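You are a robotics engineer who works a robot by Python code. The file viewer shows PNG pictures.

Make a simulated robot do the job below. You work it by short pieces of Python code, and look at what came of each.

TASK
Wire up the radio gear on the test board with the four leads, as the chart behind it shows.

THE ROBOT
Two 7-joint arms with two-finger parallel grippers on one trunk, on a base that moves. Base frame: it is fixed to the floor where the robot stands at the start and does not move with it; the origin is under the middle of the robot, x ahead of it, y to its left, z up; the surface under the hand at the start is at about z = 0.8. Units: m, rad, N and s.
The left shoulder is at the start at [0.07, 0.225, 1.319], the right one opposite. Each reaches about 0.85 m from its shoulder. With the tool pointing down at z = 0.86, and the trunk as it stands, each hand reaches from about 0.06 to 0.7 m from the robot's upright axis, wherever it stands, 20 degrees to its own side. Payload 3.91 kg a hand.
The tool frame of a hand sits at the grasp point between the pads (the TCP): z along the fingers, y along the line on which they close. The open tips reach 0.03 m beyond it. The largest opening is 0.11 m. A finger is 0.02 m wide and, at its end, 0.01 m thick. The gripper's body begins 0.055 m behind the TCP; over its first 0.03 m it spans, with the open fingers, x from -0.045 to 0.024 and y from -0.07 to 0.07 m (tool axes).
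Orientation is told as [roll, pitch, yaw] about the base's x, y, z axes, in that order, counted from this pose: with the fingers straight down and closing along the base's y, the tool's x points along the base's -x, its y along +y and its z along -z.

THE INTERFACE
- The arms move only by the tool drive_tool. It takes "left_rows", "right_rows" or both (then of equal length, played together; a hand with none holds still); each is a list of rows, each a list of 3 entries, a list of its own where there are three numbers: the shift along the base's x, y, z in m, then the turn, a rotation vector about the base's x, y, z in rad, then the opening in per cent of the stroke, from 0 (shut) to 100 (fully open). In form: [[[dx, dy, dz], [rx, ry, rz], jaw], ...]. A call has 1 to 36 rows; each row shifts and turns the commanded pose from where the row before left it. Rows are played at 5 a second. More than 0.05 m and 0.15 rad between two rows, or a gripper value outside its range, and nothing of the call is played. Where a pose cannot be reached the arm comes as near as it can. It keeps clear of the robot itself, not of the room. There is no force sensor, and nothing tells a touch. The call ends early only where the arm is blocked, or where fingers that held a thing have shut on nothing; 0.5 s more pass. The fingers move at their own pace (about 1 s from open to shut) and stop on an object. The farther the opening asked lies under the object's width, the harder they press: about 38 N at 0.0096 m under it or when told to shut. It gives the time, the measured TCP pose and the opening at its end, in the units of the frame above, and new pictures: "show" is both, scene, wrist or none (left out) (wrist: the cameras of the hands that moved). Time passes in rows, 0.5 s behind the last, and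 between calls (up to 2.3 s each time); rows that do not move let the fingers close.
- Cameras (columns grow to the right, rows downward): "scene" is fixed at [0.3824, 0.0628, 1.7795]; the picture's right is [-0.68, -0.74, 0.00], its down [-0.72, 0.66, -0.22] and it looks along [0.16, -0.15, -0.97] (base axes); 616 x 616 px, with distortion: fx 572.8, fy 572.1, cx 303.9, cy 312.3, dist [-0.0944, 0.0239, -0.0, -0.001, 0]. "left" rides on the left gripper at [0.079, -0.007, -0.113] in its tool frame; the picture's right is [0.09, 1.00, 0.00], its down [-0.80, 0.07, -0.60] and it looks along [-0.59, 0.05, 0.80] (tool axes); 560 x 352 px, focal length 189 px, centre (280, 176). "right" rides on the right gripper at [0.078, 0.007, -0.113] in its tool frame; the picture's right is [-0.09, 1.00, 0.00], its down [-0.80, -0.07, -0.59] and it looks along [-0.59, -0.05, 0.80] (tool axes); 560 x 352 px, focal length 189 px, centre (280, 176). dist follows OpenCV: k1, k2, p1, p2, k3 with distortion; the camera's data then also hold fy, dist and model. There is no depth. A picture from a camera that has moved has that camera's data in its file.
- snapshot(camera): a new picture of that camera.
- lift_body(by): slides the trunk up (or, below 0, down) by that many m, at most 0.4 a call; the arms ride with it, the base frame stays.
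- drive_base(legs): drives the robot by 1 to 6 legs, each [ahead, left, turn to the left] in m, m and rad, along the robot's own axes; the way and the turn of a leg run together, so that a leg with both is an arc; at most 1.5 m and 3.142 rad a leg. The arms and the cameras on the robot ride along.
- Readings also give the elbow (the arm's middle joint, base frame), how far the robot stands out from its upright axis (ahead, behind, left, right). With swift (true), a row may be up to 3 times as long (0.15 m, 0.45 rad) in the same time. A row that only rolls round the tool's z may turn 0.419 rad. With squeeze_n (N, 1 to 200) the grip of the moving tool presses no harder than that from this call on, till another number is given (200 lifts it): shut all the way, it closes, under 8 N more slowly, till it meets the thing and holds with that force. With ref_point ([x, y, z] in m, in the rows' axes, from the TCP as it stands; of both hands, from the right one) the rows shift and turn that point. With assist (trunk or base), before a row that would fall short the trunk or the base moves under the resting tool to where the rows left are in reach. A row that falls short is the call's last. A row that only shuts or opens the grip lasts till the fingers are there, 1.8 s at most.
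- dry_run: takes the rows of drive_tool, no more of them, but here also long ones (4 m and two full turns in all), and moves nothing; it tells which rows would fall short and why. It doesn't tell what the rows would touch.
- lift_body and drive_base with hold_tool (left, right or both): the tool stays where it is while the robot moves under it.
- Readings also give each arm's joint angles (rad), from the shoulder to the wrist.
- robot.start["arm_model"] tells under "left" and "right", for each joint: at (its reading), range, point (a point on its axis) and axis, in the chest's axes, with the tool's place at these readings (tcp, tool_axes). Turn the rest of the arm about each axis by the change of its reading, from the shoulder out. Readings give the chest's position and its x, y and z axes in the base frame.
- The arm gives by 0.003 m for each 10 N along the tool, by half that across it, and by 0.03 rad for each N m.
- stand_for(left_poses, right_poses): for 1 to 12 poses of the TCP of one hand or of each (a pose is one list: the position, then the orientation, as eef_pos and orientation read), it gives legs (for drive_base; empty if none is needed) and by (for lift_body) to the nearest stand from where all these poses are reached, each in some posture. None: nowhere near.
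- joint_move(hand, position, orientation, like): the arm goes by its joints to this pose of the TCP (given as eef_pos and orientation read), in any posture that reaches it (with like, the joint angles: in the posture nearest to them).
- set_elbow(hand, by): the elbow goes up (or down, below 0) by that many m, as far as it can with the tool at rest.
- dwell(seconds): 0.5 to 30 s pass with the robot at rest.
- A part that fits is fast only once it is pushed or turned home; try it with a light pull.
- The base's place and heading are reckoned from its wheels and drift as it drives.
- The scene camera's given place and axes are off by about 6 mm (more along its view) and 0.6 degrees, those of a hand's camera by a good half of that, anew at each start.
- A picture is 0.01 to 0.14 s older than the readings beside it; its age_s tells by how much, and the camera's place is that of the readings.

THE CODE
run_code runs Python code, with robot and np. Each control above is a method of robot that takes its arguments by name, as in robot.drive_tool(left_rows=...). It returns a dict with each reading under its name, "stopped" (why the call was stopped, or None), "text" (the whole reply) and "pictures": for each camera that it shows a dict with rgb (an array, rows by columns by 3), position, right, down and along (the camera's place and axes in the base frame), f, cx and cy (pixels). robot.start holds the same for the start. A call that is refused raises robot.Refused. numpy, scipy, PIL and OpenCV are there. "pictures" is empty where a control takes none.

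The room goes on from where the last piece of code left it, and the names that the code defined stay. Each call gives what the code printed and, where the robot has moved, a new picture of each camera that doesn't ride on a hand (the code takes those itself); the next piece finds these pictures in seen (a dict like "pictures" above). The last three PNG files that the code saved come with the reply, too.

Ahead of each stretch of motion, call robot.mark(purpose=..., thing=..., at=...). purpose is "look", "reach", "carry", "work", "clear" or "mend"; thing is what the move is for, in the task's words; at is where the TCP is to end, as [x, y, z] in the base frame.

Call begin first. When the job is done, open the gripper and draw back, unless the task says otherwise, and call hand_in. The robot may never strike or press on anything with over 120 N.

Request:
begin()

```text
The code runs in /workdir/runs/start0.
time_s: 0.0
left_eef_pos: [0.525, 0.1084, 0.8632]
left_orientation: [0.0, 0.0, 0.002]
left_width: 0.1098
left_joint angles: [0.283, -0.07, -0.25, 1.388, 0.033, -1.676, 0.227]
left_elbow: [0.1745, 0.1989, 1.0369]
right_eef_pos: [0.4723, -0.2248, 1.1107]
right_orientation: [0.001, 0.001, 0.0]
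right_width: 0.1101
right_joint angles: [-0.716, 2.55, 0.607, 1.925, -0.965, 0.503, 2.719]
right_elbow: [0.2487, -0.3855, 1.4993]
trunk travel left (down, up): [-0.814, 0.126]
robot x, y, heading: [-0.0014, 0.0044, -0.001]
stands out: [0.57, 0.265, 0.283, 0.463]
chest position: [0.0049, -0.0007, 1.3175]
chest axes: [[1.0, 0.0, -0.004], [0.0, 1.0, 0.0008], [0.004, -0.0008, 1.0]]
at 0 s; pictures: scene
```

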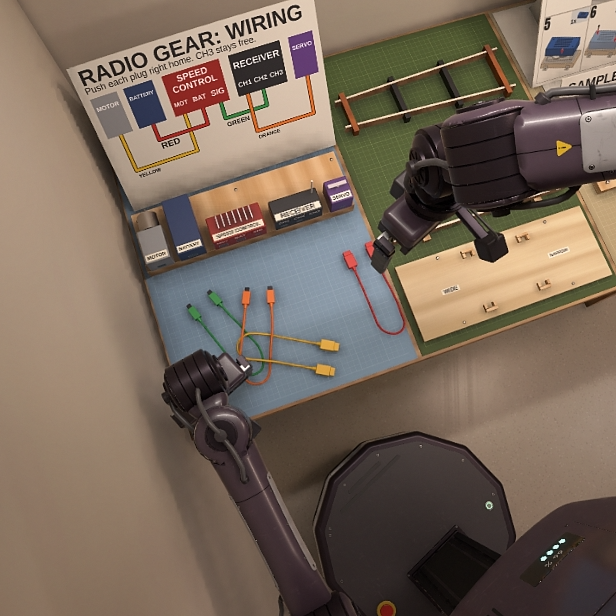

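```python
from PIL import Image
import cv2
print(robot.start.keys())
print(robot.start['arm_model'])
P={}
for c in ['scene','left','right']:
    r=robot.snapshot(camera=c)
    p=r['pictures'][c]; P[c]=p
    print(c,{k:v for k,v in p.items() if k!='rgb'})
im=Image.fromarray(P['scene']['rgb'])
im.crop((60,0,440,430)).resize((1330,1505),Image.LANCZOS).save('s.png')
Image.fromarray(P['left']['rgb']).resize((1680,1056),Image.LANCZOS).save('l.png')
Image.fromarray(P['right']['rgb']).resize((1680,1056),Image.LANCZOS).save('r.png')
```

```text
dict_keys(['stopped', 'text', 'time_s', 'left_eef_pos', 'left_orientation', 'left_width', 'left_joint angles', 'left_elbow', 'right_eef_pos', 'right_orientation', 'right_width', 'right_joint angles', 'right_elbow', 'trunk travel left (down, up)', 'robot x, y, heading', 'stands out', 'chest position', 'chest axes', 'pictures', 'arm_model'])
{'left': {'at': [0.28257, -0.06981, -0.24993, 1.38771, 0.03299, -1.67569, 0.22654], 'range': [[-1.15192, 2.96706], [-0.40143, 2.56563], [-2.56563, 2.56563], [0.03491, 2.51327], [-1.46608, 1.46608], [-2.00713, 2.00713], [-3.00197, 3.00197]], 'point': [[0.0648, 0.1561, 0.0003], [0.0648, 0.2261, 0.0003], [0.0901, 0.2197, -0.0858], [0.1678, 0.2, -0.281], [0.4437, 0.1268, -0.2691], [0.5164, 0.11, -0.2607], [0.5167, 0.11, -0.3157]], 'axis': [[0.0, -1.0, 0.0008], [0.9592, 0.0002, 0.2826], [-0.2819, 0.0705, 0.9568], [-0.2564, -0.9666, -0.0043], [-0.1089, 0.0244, 0.9938], [-0.2246, -0.9745, -0.0006], [-0.0069, 0.0009, 1.0]], 'slides': [False, False, False, False, False, False, False], 'tcp': [0.5177, 0.1098, -0.4507], 'tool_axes': [[-1.0, 0.0, -0.0069], [0.0, 1.0, -0.0009], [0.0069, -0.0009, -1.0]]}, 'right': {'at': [-0.71524, 2.5501, 0.60737, 1.92457, -0.96499, 0.503, 2.71957], 'range': [[-1.15192, 2.96706], [-0.40143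, 2.56563], [-2.56563, 2.56563], [0.03491, 2.51327], [-1.46608, 1.46608], [-2.00713, 2.00713], [-3.00197, 3.00197]], 'point': [[0.0648, -0.1539, 0.0006], [0.0648, -0.2239, 0.0006], [0.1135, -0.274, 0.0573], [0.2439, -0.3816, 0.1835], [0.4282, -0.2071, 0.0521], [0.4616, -0.222, -0.0133], [0.462, -0.222, -0.0683]], 'axis': [[0.0, -1.0, 0.0008], [-0.7575, 0.0005, 0.6528], [0.5419, -0.5571, 0.6293], [-0.1334, 0.6823, 0.7188], [0.7959, -0.3585, 0.4879], [0.4096, 0.9123, 0.0022], [0.0071, -0.0008, -1.0]], 'slides': [False, False, False, False, False, False, False], 'tcp': [0.463, -0.2221, -0.2033], 'tool_axes': [[-1.0, -0.0001, -0.0071], [0.0, 1.0, -0.0008], [0.0071, -0.0008, -1.0]]}}
scene {'position': array([0.3824, 0.0628, 1.7795]), 'right': array([-0.6767, -0.7362,  0.    ]), 'down': array([-0.7176,  0.6596, -0.2236]), 'along': array([ 0.1646, -0.1513, -0.9747]), 'f': 572.8, 'cx': 303.9, 'cy': 312.3, 'fy': 572.1, 'dist': array([-0.0944,  0.0239, -0.    , -0.001 ,  0.    ]), 'model': 'radial', 'age_s': 0.02}
left {'position': array([0.4466, 0.1007, 0.9757]), 'right': array([-8.720e-02,  9.962e-01,  4.000e-04]), 'down': array([0.802 , 0.07  , 0.5932]), 'along': array([ 0.591 ,  0.0521, -0.8051]), 'f': 189.4, 'cx': 280.0, 'cy': 176.0, 'age_s': 0.035}
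right {'position': array([ 0.3931, -0.2181,  1.2235]), 'right': array([0.0883, 0.9961, 0.0011]), 'down': array([ 0.8014, -0.0718,  0.5938]), 'along': array([ 0.5916, -0.0516, -0.8046]), 'f': 189.4, 'cx': 280.0, 'cy': 176.0, 'age_s': 0.025}
at 0 s; pictures: s.png, l.png, r.png
```

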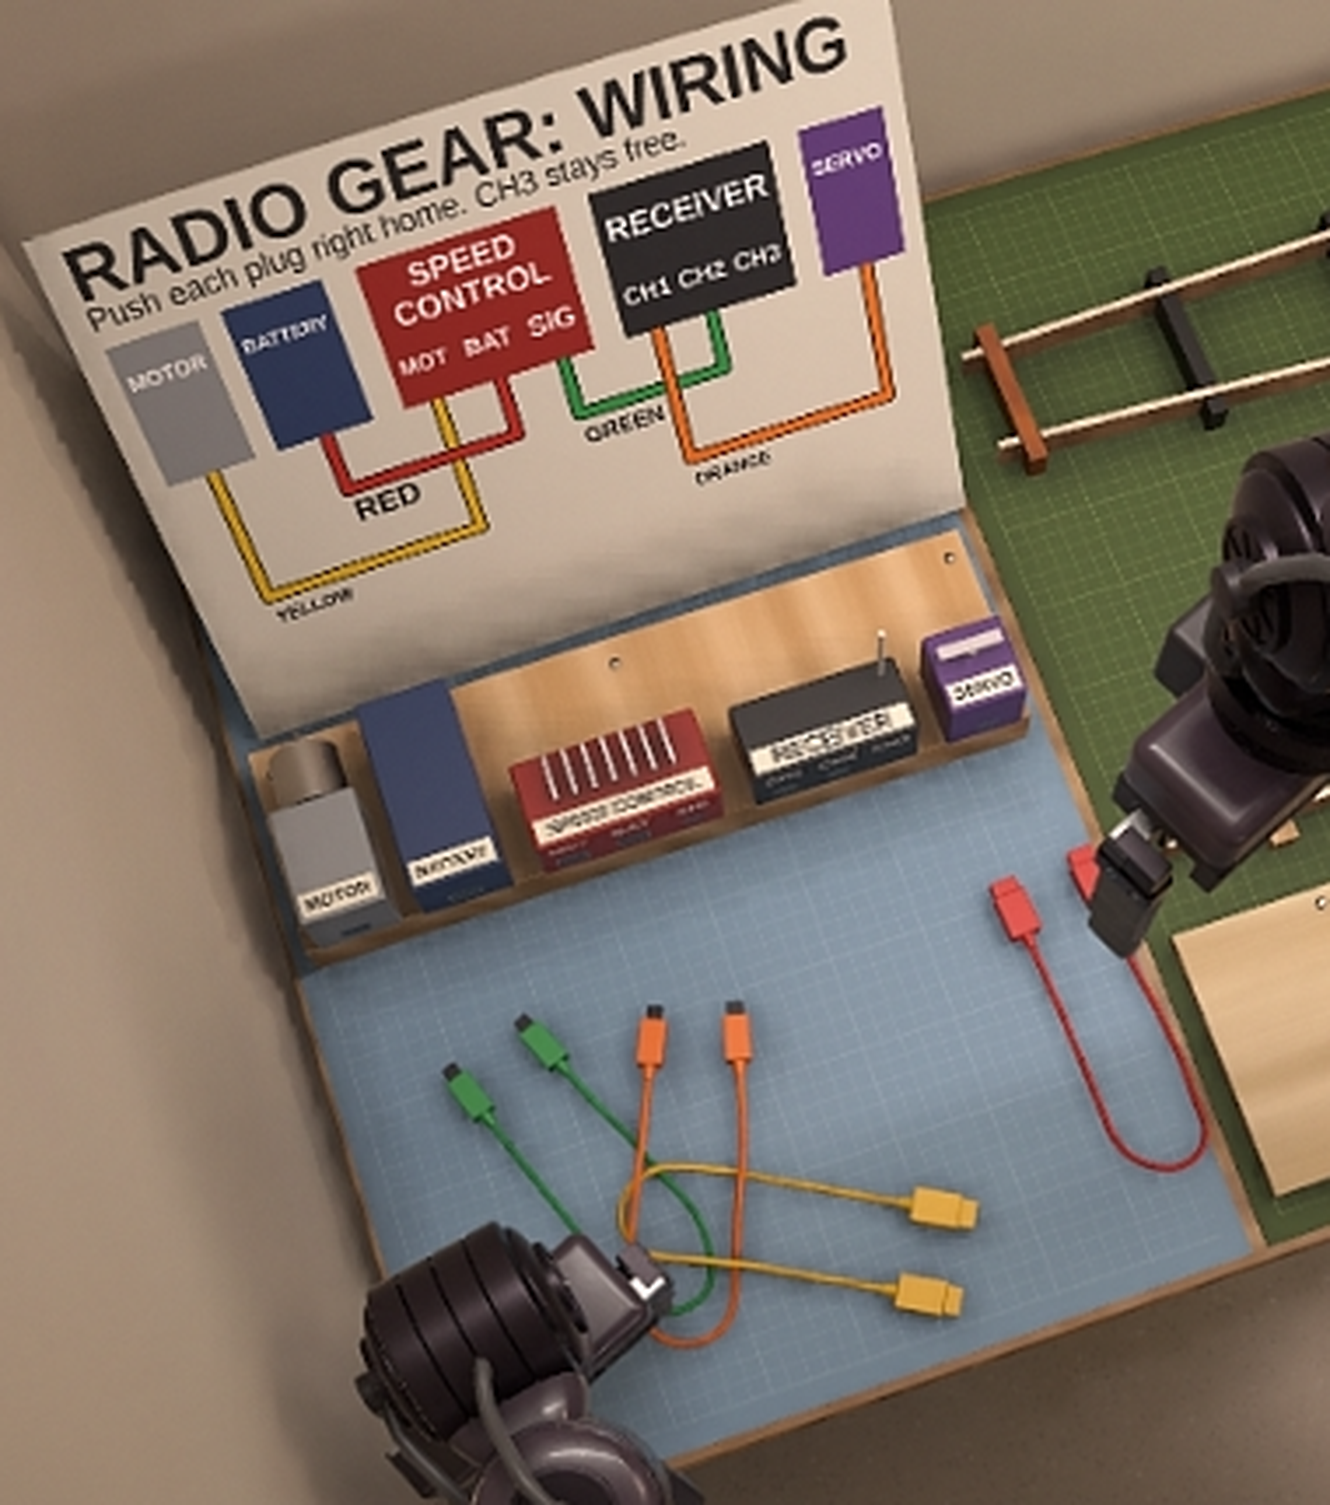

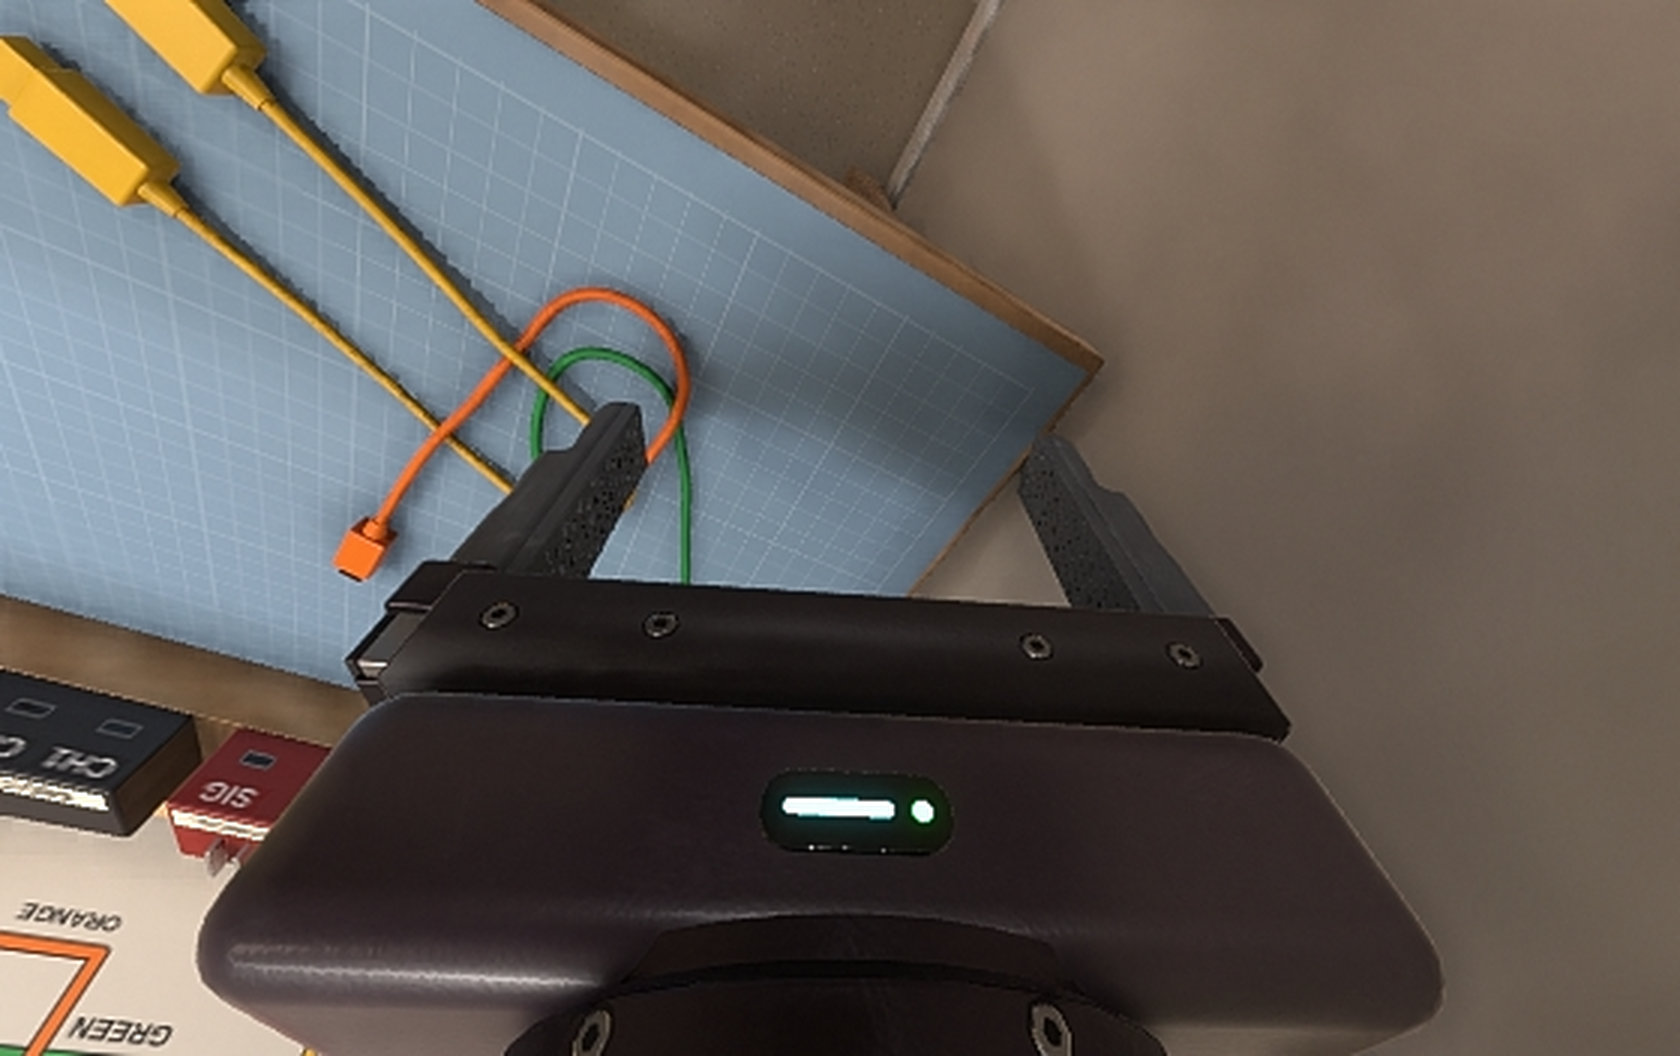

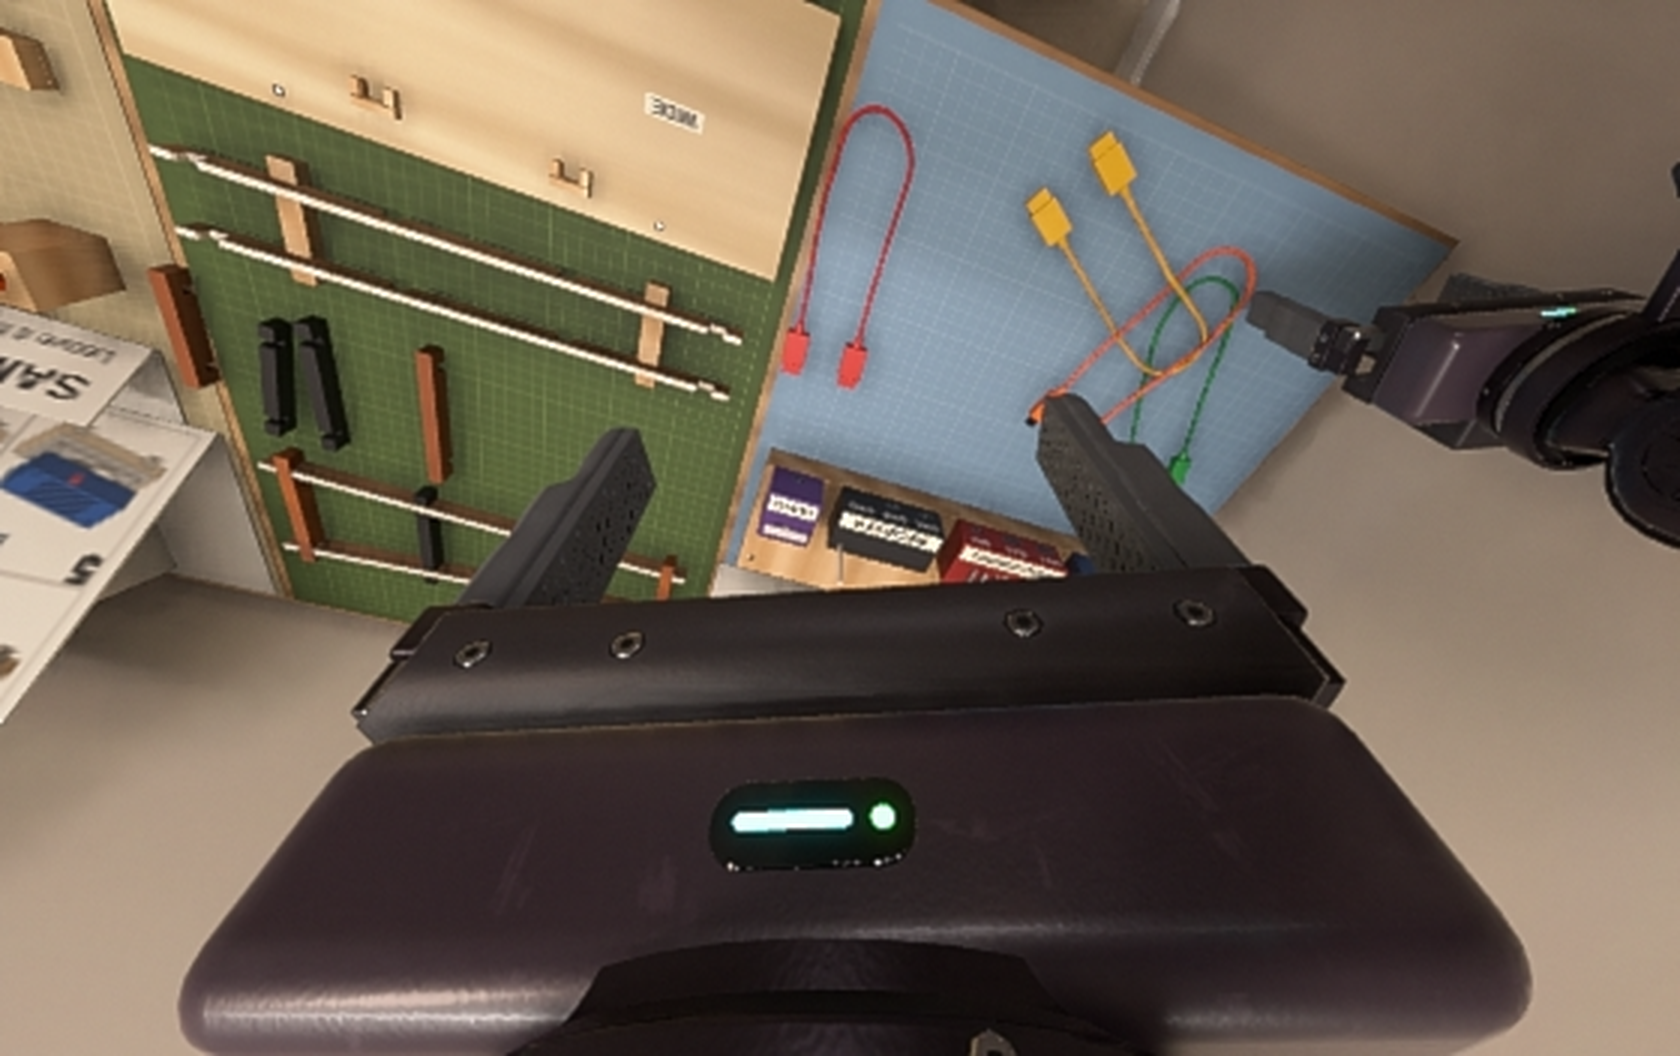

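```python
from scipy.spatial.transform import Rotation as Rot
from PIL import ImageDraw
np.set_printoptions(precision=4,suppress=True)
def camR(p):
    R=np.array([p['right'],p['down'],p['along']]).T
    u,s,vt=np.linalg.svd(R); return u@vt
def Kd(p):
    K=np.array([[p['f'],0,p['cx']],[0,p.get('fy',p['f']),p['cy']],[0,0,1.]])
    return K,np.array(p.get('dist',np.zeros(5)),float)
def proj(p,X):
    X=np.atleast_2d(np.array(X,float)); Y=(X-p['position'])@camR(p)
    K,d=Kd(p)
    x=Y[:,0]/Y[:,2]; y=Y[:,1]/Y[:,2]; r2=x*x+y*y
    k=1+d[0]*r2+d[1]*r2*r2+d[4]*r2**3
    xd=x*k+2*d[2]*x*y+d[3]*(r2+2*x*x); yd=y*k+d[2]*(r2+2*y*y)+2*d[3]*x*y
    o=np.stack([K[0,0]*xd+K[0,2],K[1,1]*yd+K[1,2]],1); o[Y[:,2]<=0]=-1e4
    return o
def ray(p,uv):
    K,d=Kd(p); n=cv2.undistortPoints(np.array(uv,float).reshape(-1,1,2),K,d).reshape(-1,2)
    v=np.c_[n,np.ones(len(n))]@camR(p).T
    return v/np.linalg.norm(v,axis=1,keepdims=True)
def onz(p,uv,z):
    v=ray(p,uv); t=(z-p['position'][2])/v[:,2]; return p['position']+v*t[:,None]
def tri(obs):
    A=np.zeros((3,3));b=np.zeros(3)
    for p,uv in obs:
        v=ray(p,uv)[0]; M=np.eye(3)-np.outer(v,v); A+=M; b+=M@p['position']
    X=np.linalg.solve(A,b)
    return X,[ (proj(p,X)[0]-np.array(uv)).round(1) for p,uv in obs]
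def snap(c,n=4):
    ps=[robot.snapshot(camera=c)['pictures'][c] for i in range(n)]
    p=dict(ps[-1]); p['rgb']=np.mean([q['rgb'].astype(float) for q in ps],0).round().astype(np.uint8); return p
def crop(p,box,s,name=None,pts=None,grid=10,gamma=1.0):
    x0,y0,x1,y1=box
    a=p['rgb']
    if gamma!=1: a=(255*(a/255.)**gamma).astype(np.uint8)
    im=Image.fromarray(a).crop(box).resize(((x1-x0)*s,(y1-y0)*s),Image.BICUBIC)
    d=ImageDraw.Draw(im)
    if grid:
        for x in range((x0//grid+1)*grid,x1,grid):
            X=(x-x0+.5)*s; d.line([X,0,X,8],fill=(255,255,255)); d.text((X-8,10),str(x),fill=(255,255,0))
        for y in range((y0//grid+1)*grid,y1,grid):
            Y=(y-y0+.5)*s; d.line([0,Y,8,Y],fill=(255,255,255)); d.text((10,Y-5),str(y),fill=(255,255,0))
    if pts is not None:
        for u,v in pts:
            X=(u-x0+.5)*s;Y=(v-y0+.5)*s; d.line([X-5,Y,X+5,Y],fill=(0,255,255)); d.line([X,Y-5,X,Y+5],fill=(0,255,255))
    if name: im.save(name)
    return im
P0={c:snap(c,8) for c in ['scene','left','right']}
S=P0['scene'];L=P0['left'];Rr=P0['right']
def s_(x,y): return (60+x/3.5-.5,y/3.5-.5)
def h_(x,y): return (x/3-.5,y/3-.5)
print('yellow strain relief end far',tri([(S,s_(895,1201)),(L,h_(180,207)),(Rr,h_(1066,253))]))
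print('yellow2',tri([(S,s_(880,1289)),(L,h_(265,102)),(Rr,h_(1130,204))]))
print('orange',tri([(S,s_(740,1073)),(L,h_(380,518))]))
print('table corner',tri([(L,h_(1103,362)),(Rr,h_(1459,241))]))
print('red',tri([(S,s_(1015,910)),(Rr,h_(853,362))]))
print('mat',onz(S,[s_(1252,1250),s_(672,1468),s_(963,512),s_(303,985)],0.8))
print('board',onz(S,[s_(305,975),s_(1027,740)],0.8))
crop(S,(125,145,365,285),7,'s.png',gamma=0.7)
crop(S,(170,270,350,400),8,'l.png')
crop(L,(0,180,130,300),10,'r.png',gamma=0.7)
```

```text
yellow strain relief end far (array([ 0.4871, -0.0706,  0.8025]), [array([4.5, 1.6]), array([6.9, 6.6]), array([1. , 1.4])])
yellow2 (array([ 0.4607, -0.0347,  0.8053]), [array([4. , 1.4]), array([5.9, 6.7]), array([0.9, 1.5])])
orange (array([ 0.5896, -0.0575,  0.8019]), [array([3.6, 0.8]), array([4.7, 4.3])])
table corner (array([0.4999, 0.1849, 0.8068]), [array([ 0.1, -1. ]), array([-0. ,  0.5])])
red (array([ 0.5685, -0.2255,  0.7542]), [array([0.4, 2.5]), array([-0.9,  1.7])])
mat [[ 0.3569 -0.1804  0.8   ]
 [ 0.4715  0.101   0.8   ]
 [ 0.7472 -0.3518  0.8   ]
 [ 0.7813  0.0796  0.8   ]]
board [[ 0.7848  0.0755  0.8   ]
 [ 0.6276 -0.2849  0.8   ]]
at 0 s; pictures: s.png, l.png, r.png
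```

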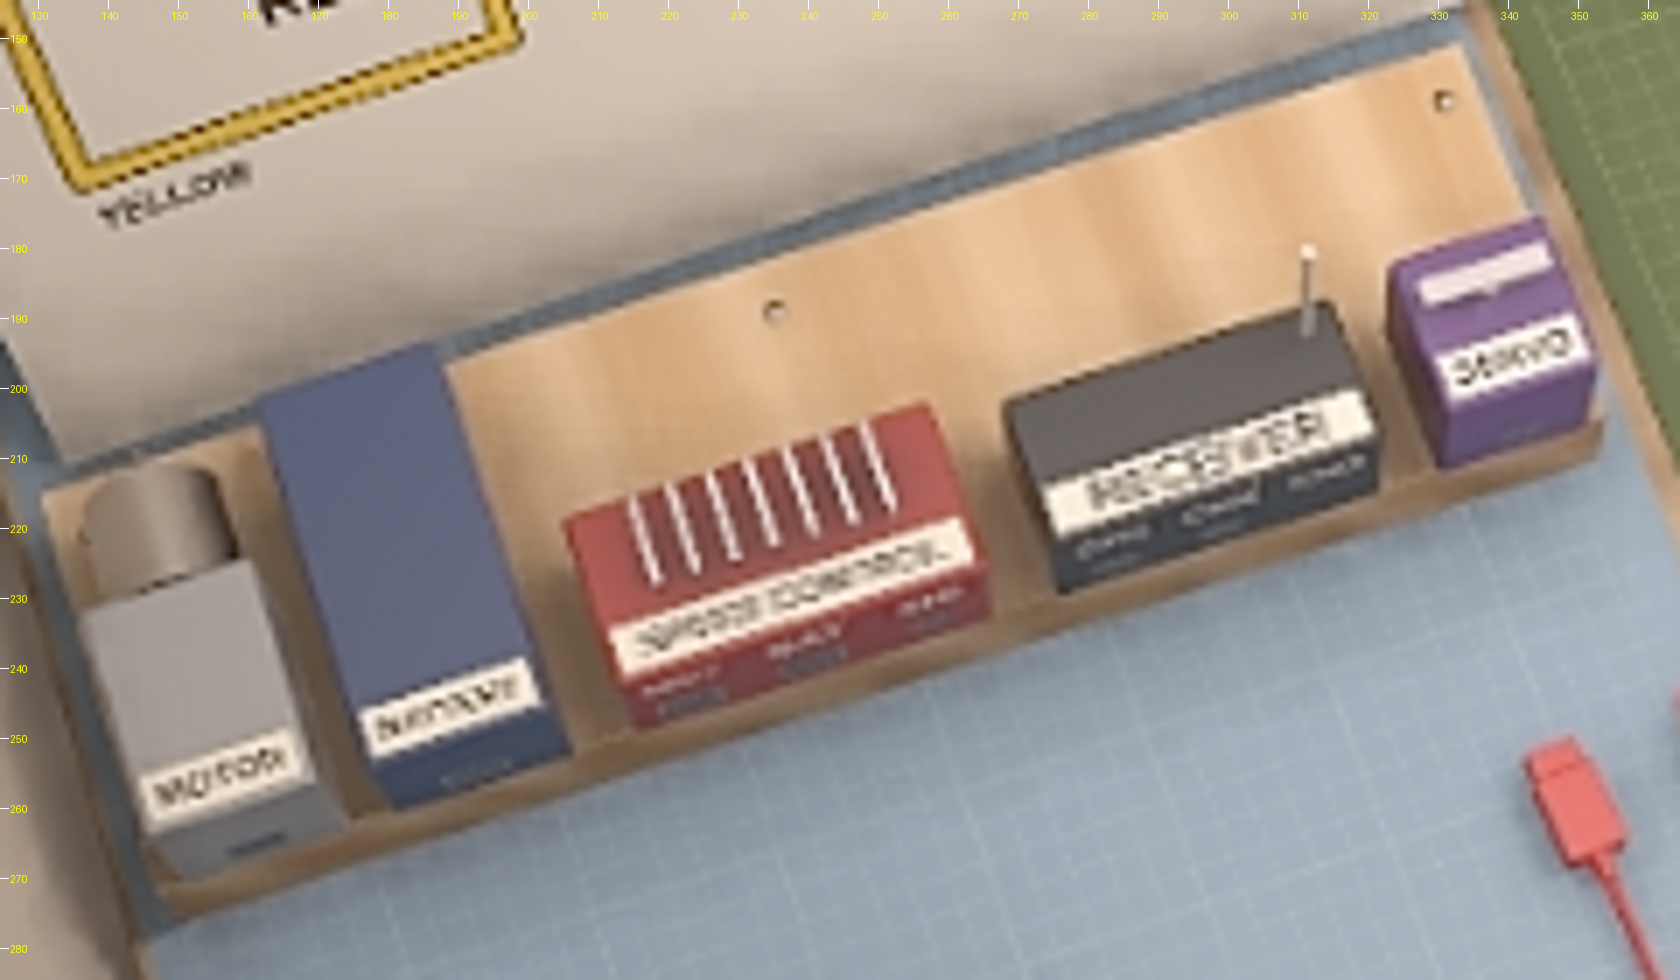

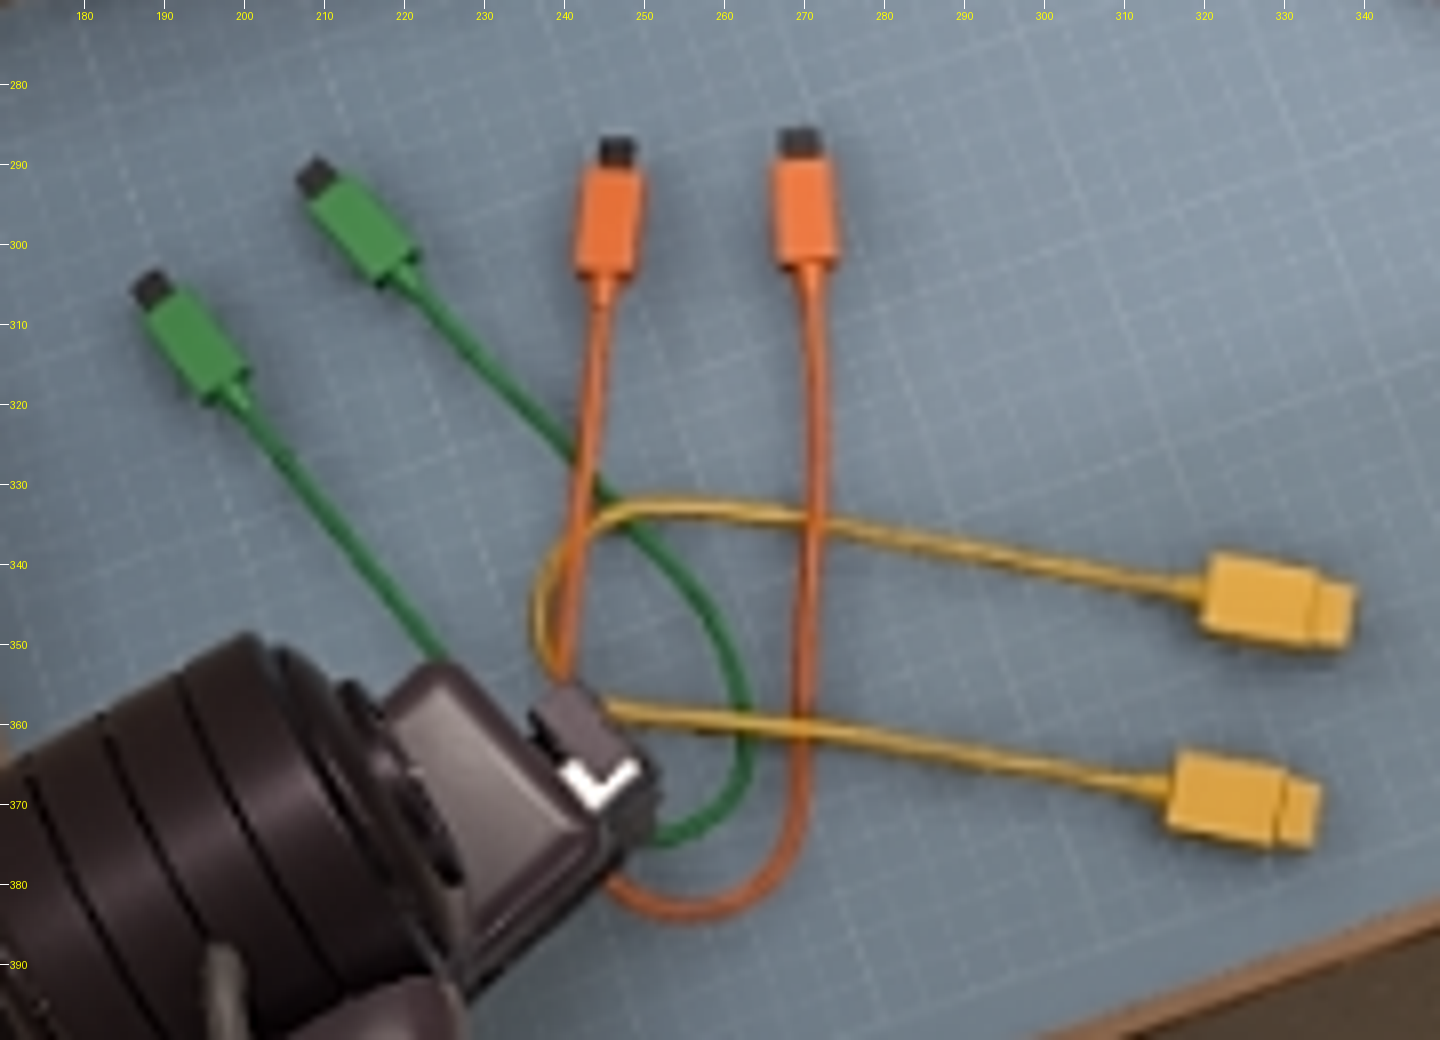

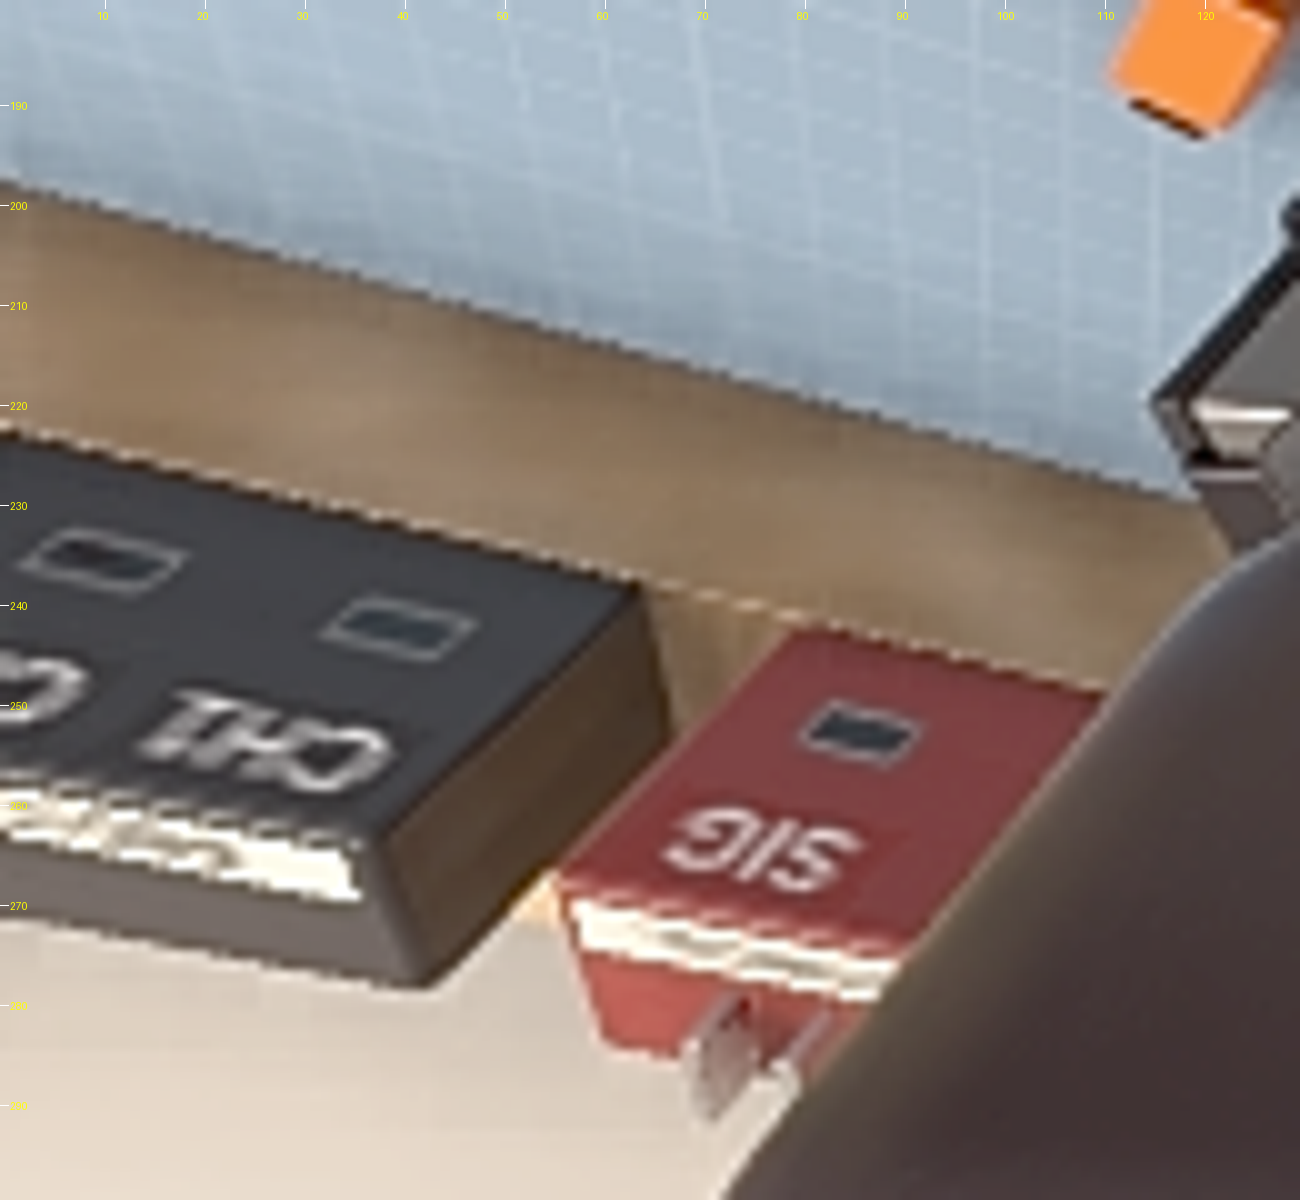

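```python
crop(L,(100,70,250,200),10,'l.png')
crop(Rr,(330,30,450,170),10,'r.png')
TH=np.radians(-22.5)
def TR(th=None):
    th=TH if th is None else th
    return Rot.from_euler('z',th).as_matrix()
def T2B(X): return np.array(X,float)@TR().T
def B2T(X): return np.array(X,float)@TR()
def top(p,z,ur=(0.36,0.86),vr=(-0.1,0.45),res=0.0005,tick=0.05):
    us=np.arange(ur[1],ur[0],-res); vs=np.arange(vr[1],vr[0],-res)
    U,V=np.meshgrid(us,vs,indexing='ij')
    X=T2B(np.c_[U.ravel(),V.ravel(),np.full(U.size,z)])
    m=proj(p,X).reshape(*U.shape,2).astype(np.float32)
    im=Image.fromarray(cv2.remap(p['rgb'],m[...,0],m[...,1],cv2.INTER_CUBIC))
    d=ImageDraw.Draw(im)
    if tick:
      for u in np.arange(np.ceil(ur[0]/tick)*tick,ur[1],tick):
        y=(ur[1]-u)/res; d.line([0,y,10,y],fill=(255,255,255)); d.text((12,y-5),'%.3f'%u,fill=(255,255,0))
        for v in np.arange(np.ceil(vr[0]/tick)*tick,vr[1],tick):
            x=(vr[1]-v)/res; d.line([x-3,y,x+3,y],fill=(255,0,255)); d.line([x,y-3,x,y+3],fill=(255,0,255))
      for v in np.arange(np.ceil(vr[0]/tick)*tick,vr[1],tick):
        x=(vr[1]-v)/res; d.line([x,0,x,10],fill=(255,255,255)); d.text((x-10,12),'%.3f'%v,fill=(255,255,0))
    return im
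def hcat(ims):
    W=sum(i.width for i in ims);H=max(i.height for i in ims);o=Image.new('RGB',(W,H));x=0
    for i in ims:o.paste(i,(x,0));x+=i.width
    return o
hcat([top(p,0.8,res=0.0008) for p in (S,L,Rr)]).save('s.png')
```

```text
at 0 s; pictures: l.png, r.png
```

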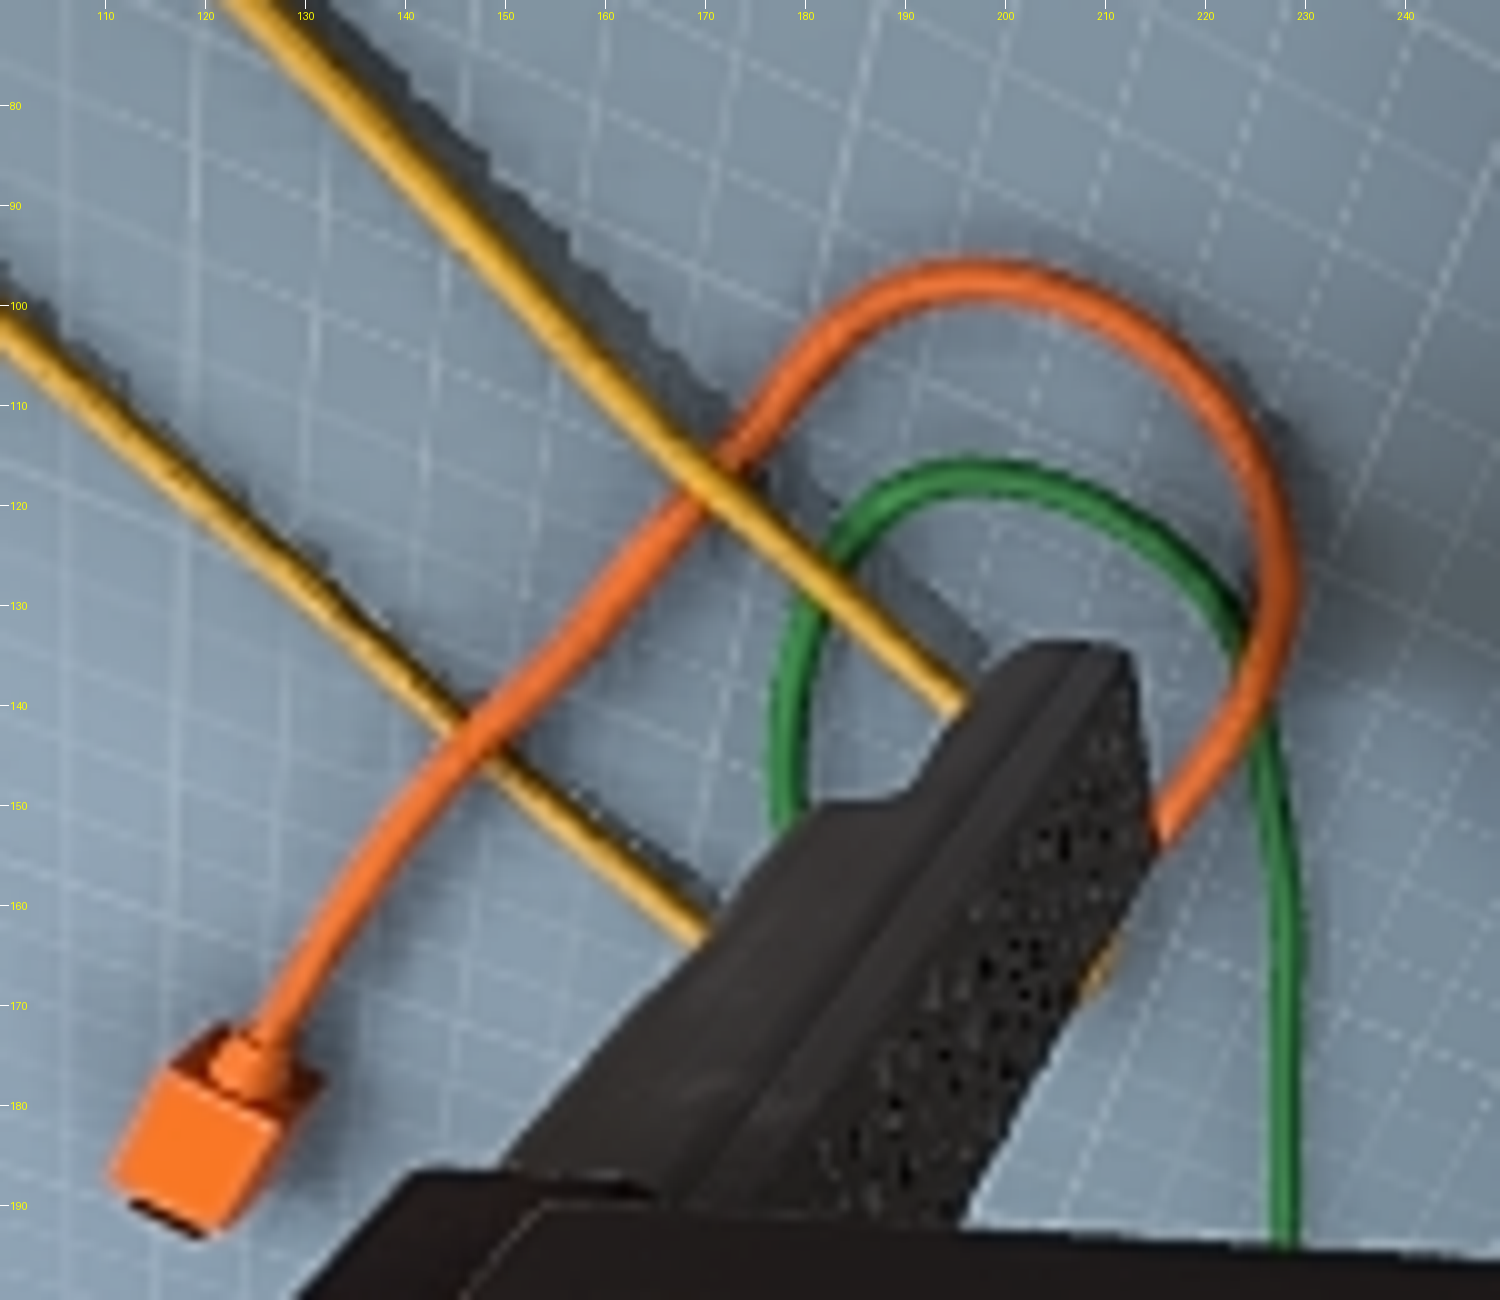

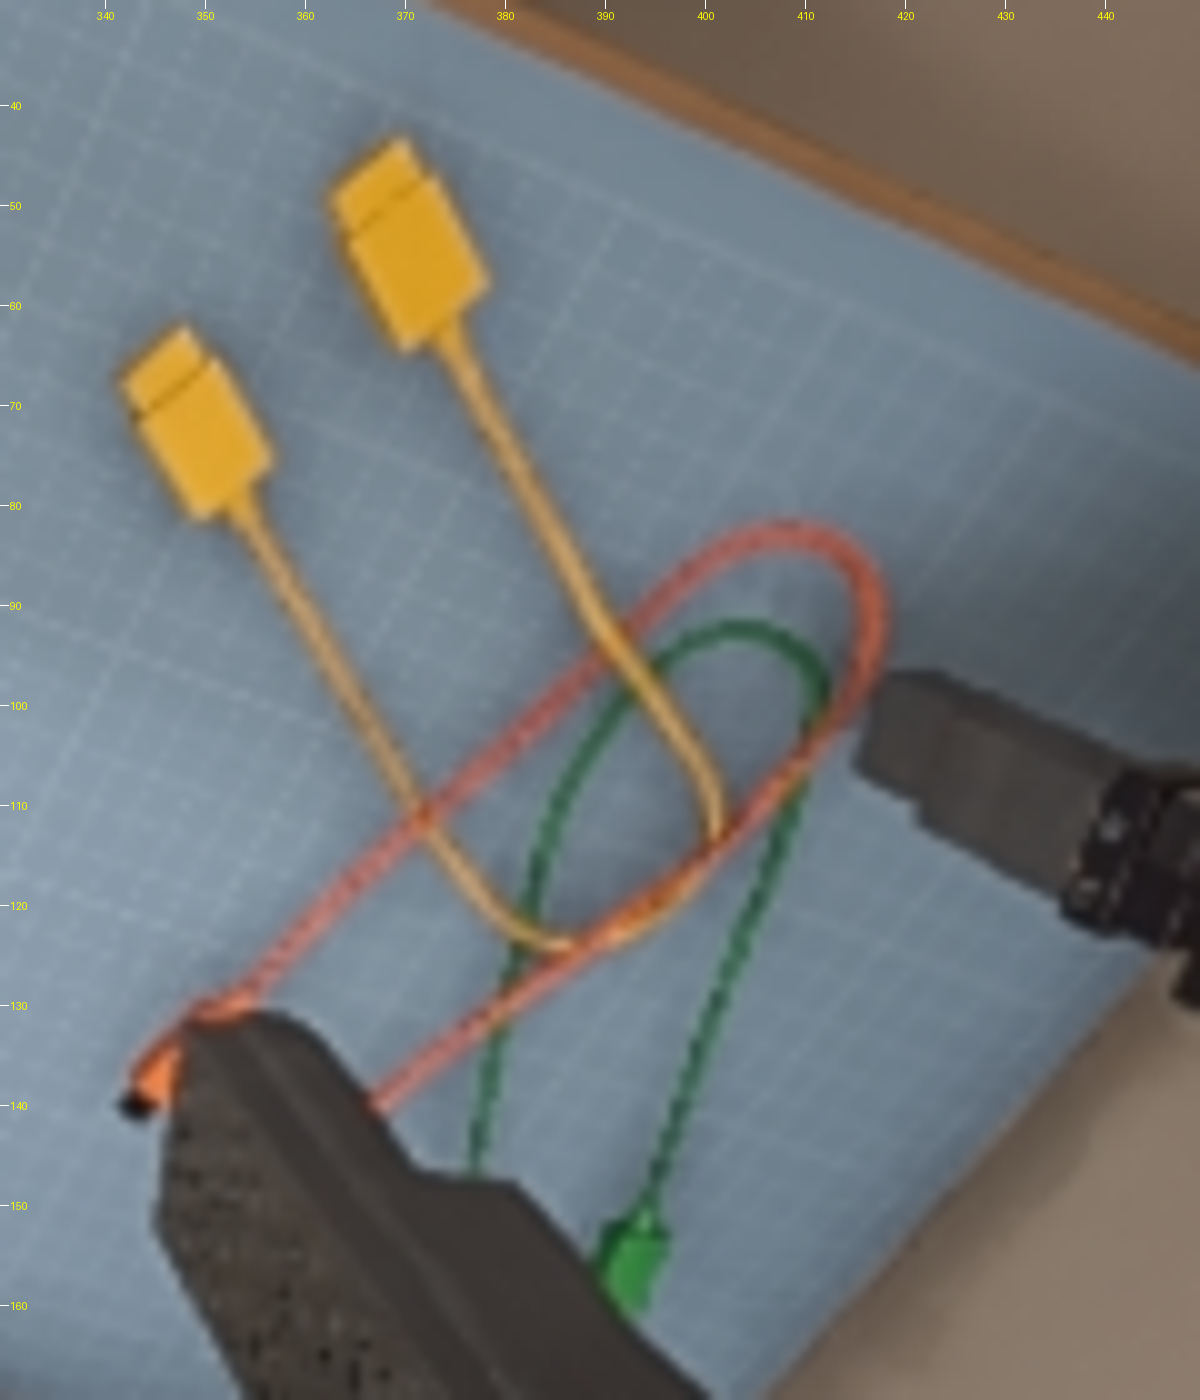

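```python
top(S,0.8).save('s.png');top(L,0.8).save('l.png');top(Rr,0.8).save('r.png')
```

```text
at 0 s; pictures: s.png, l.png, r.png
```

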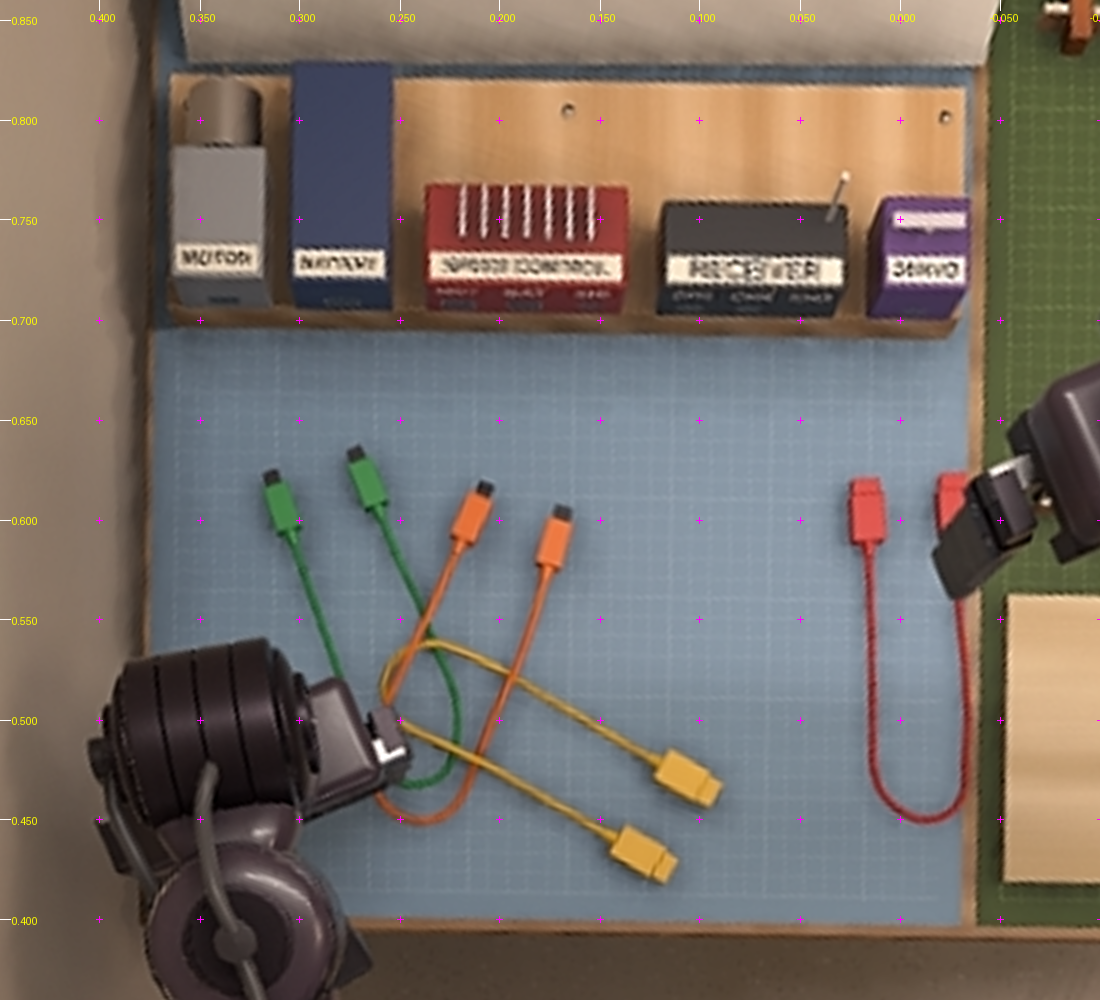

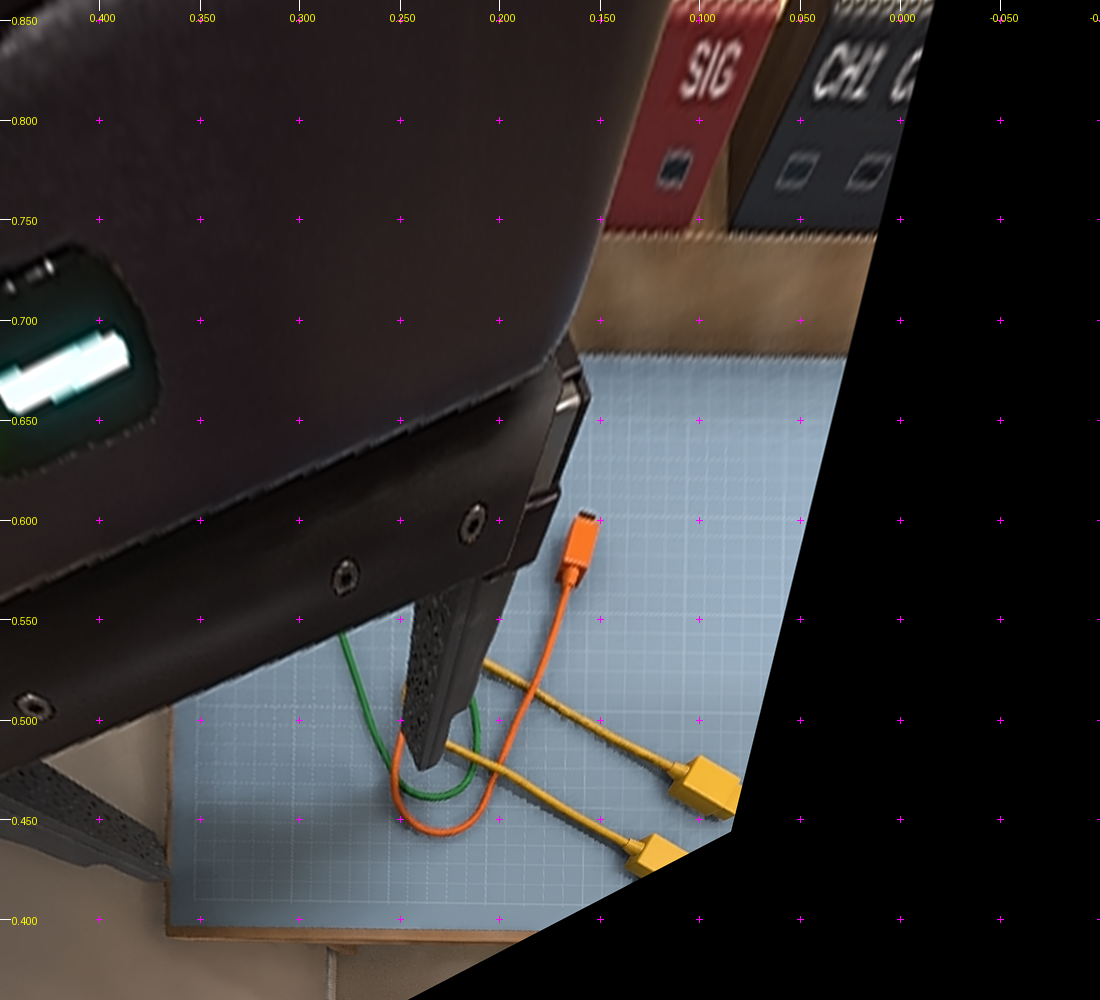

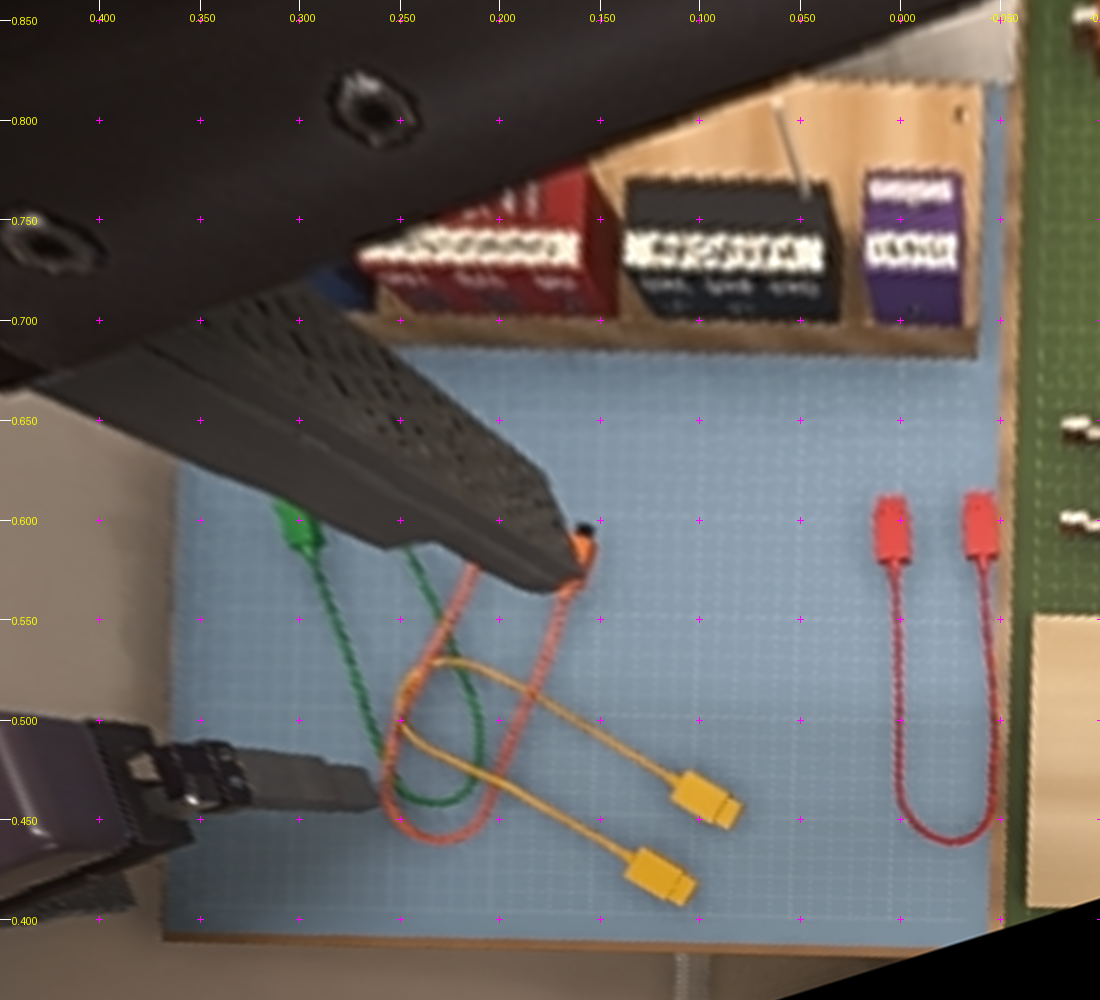

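```python
crop(L,(250,0,400,160),7,'l.png',gamma=0.7)
crop(Rr,(320,0,500,100),8,'r.png',gamma=0.7)
crop(S,(0,0,616,616),2,'s.png',gamma=0.6,grid=50)
```

```text
at 0 s; pictures: l.png, r.png, s.png
```

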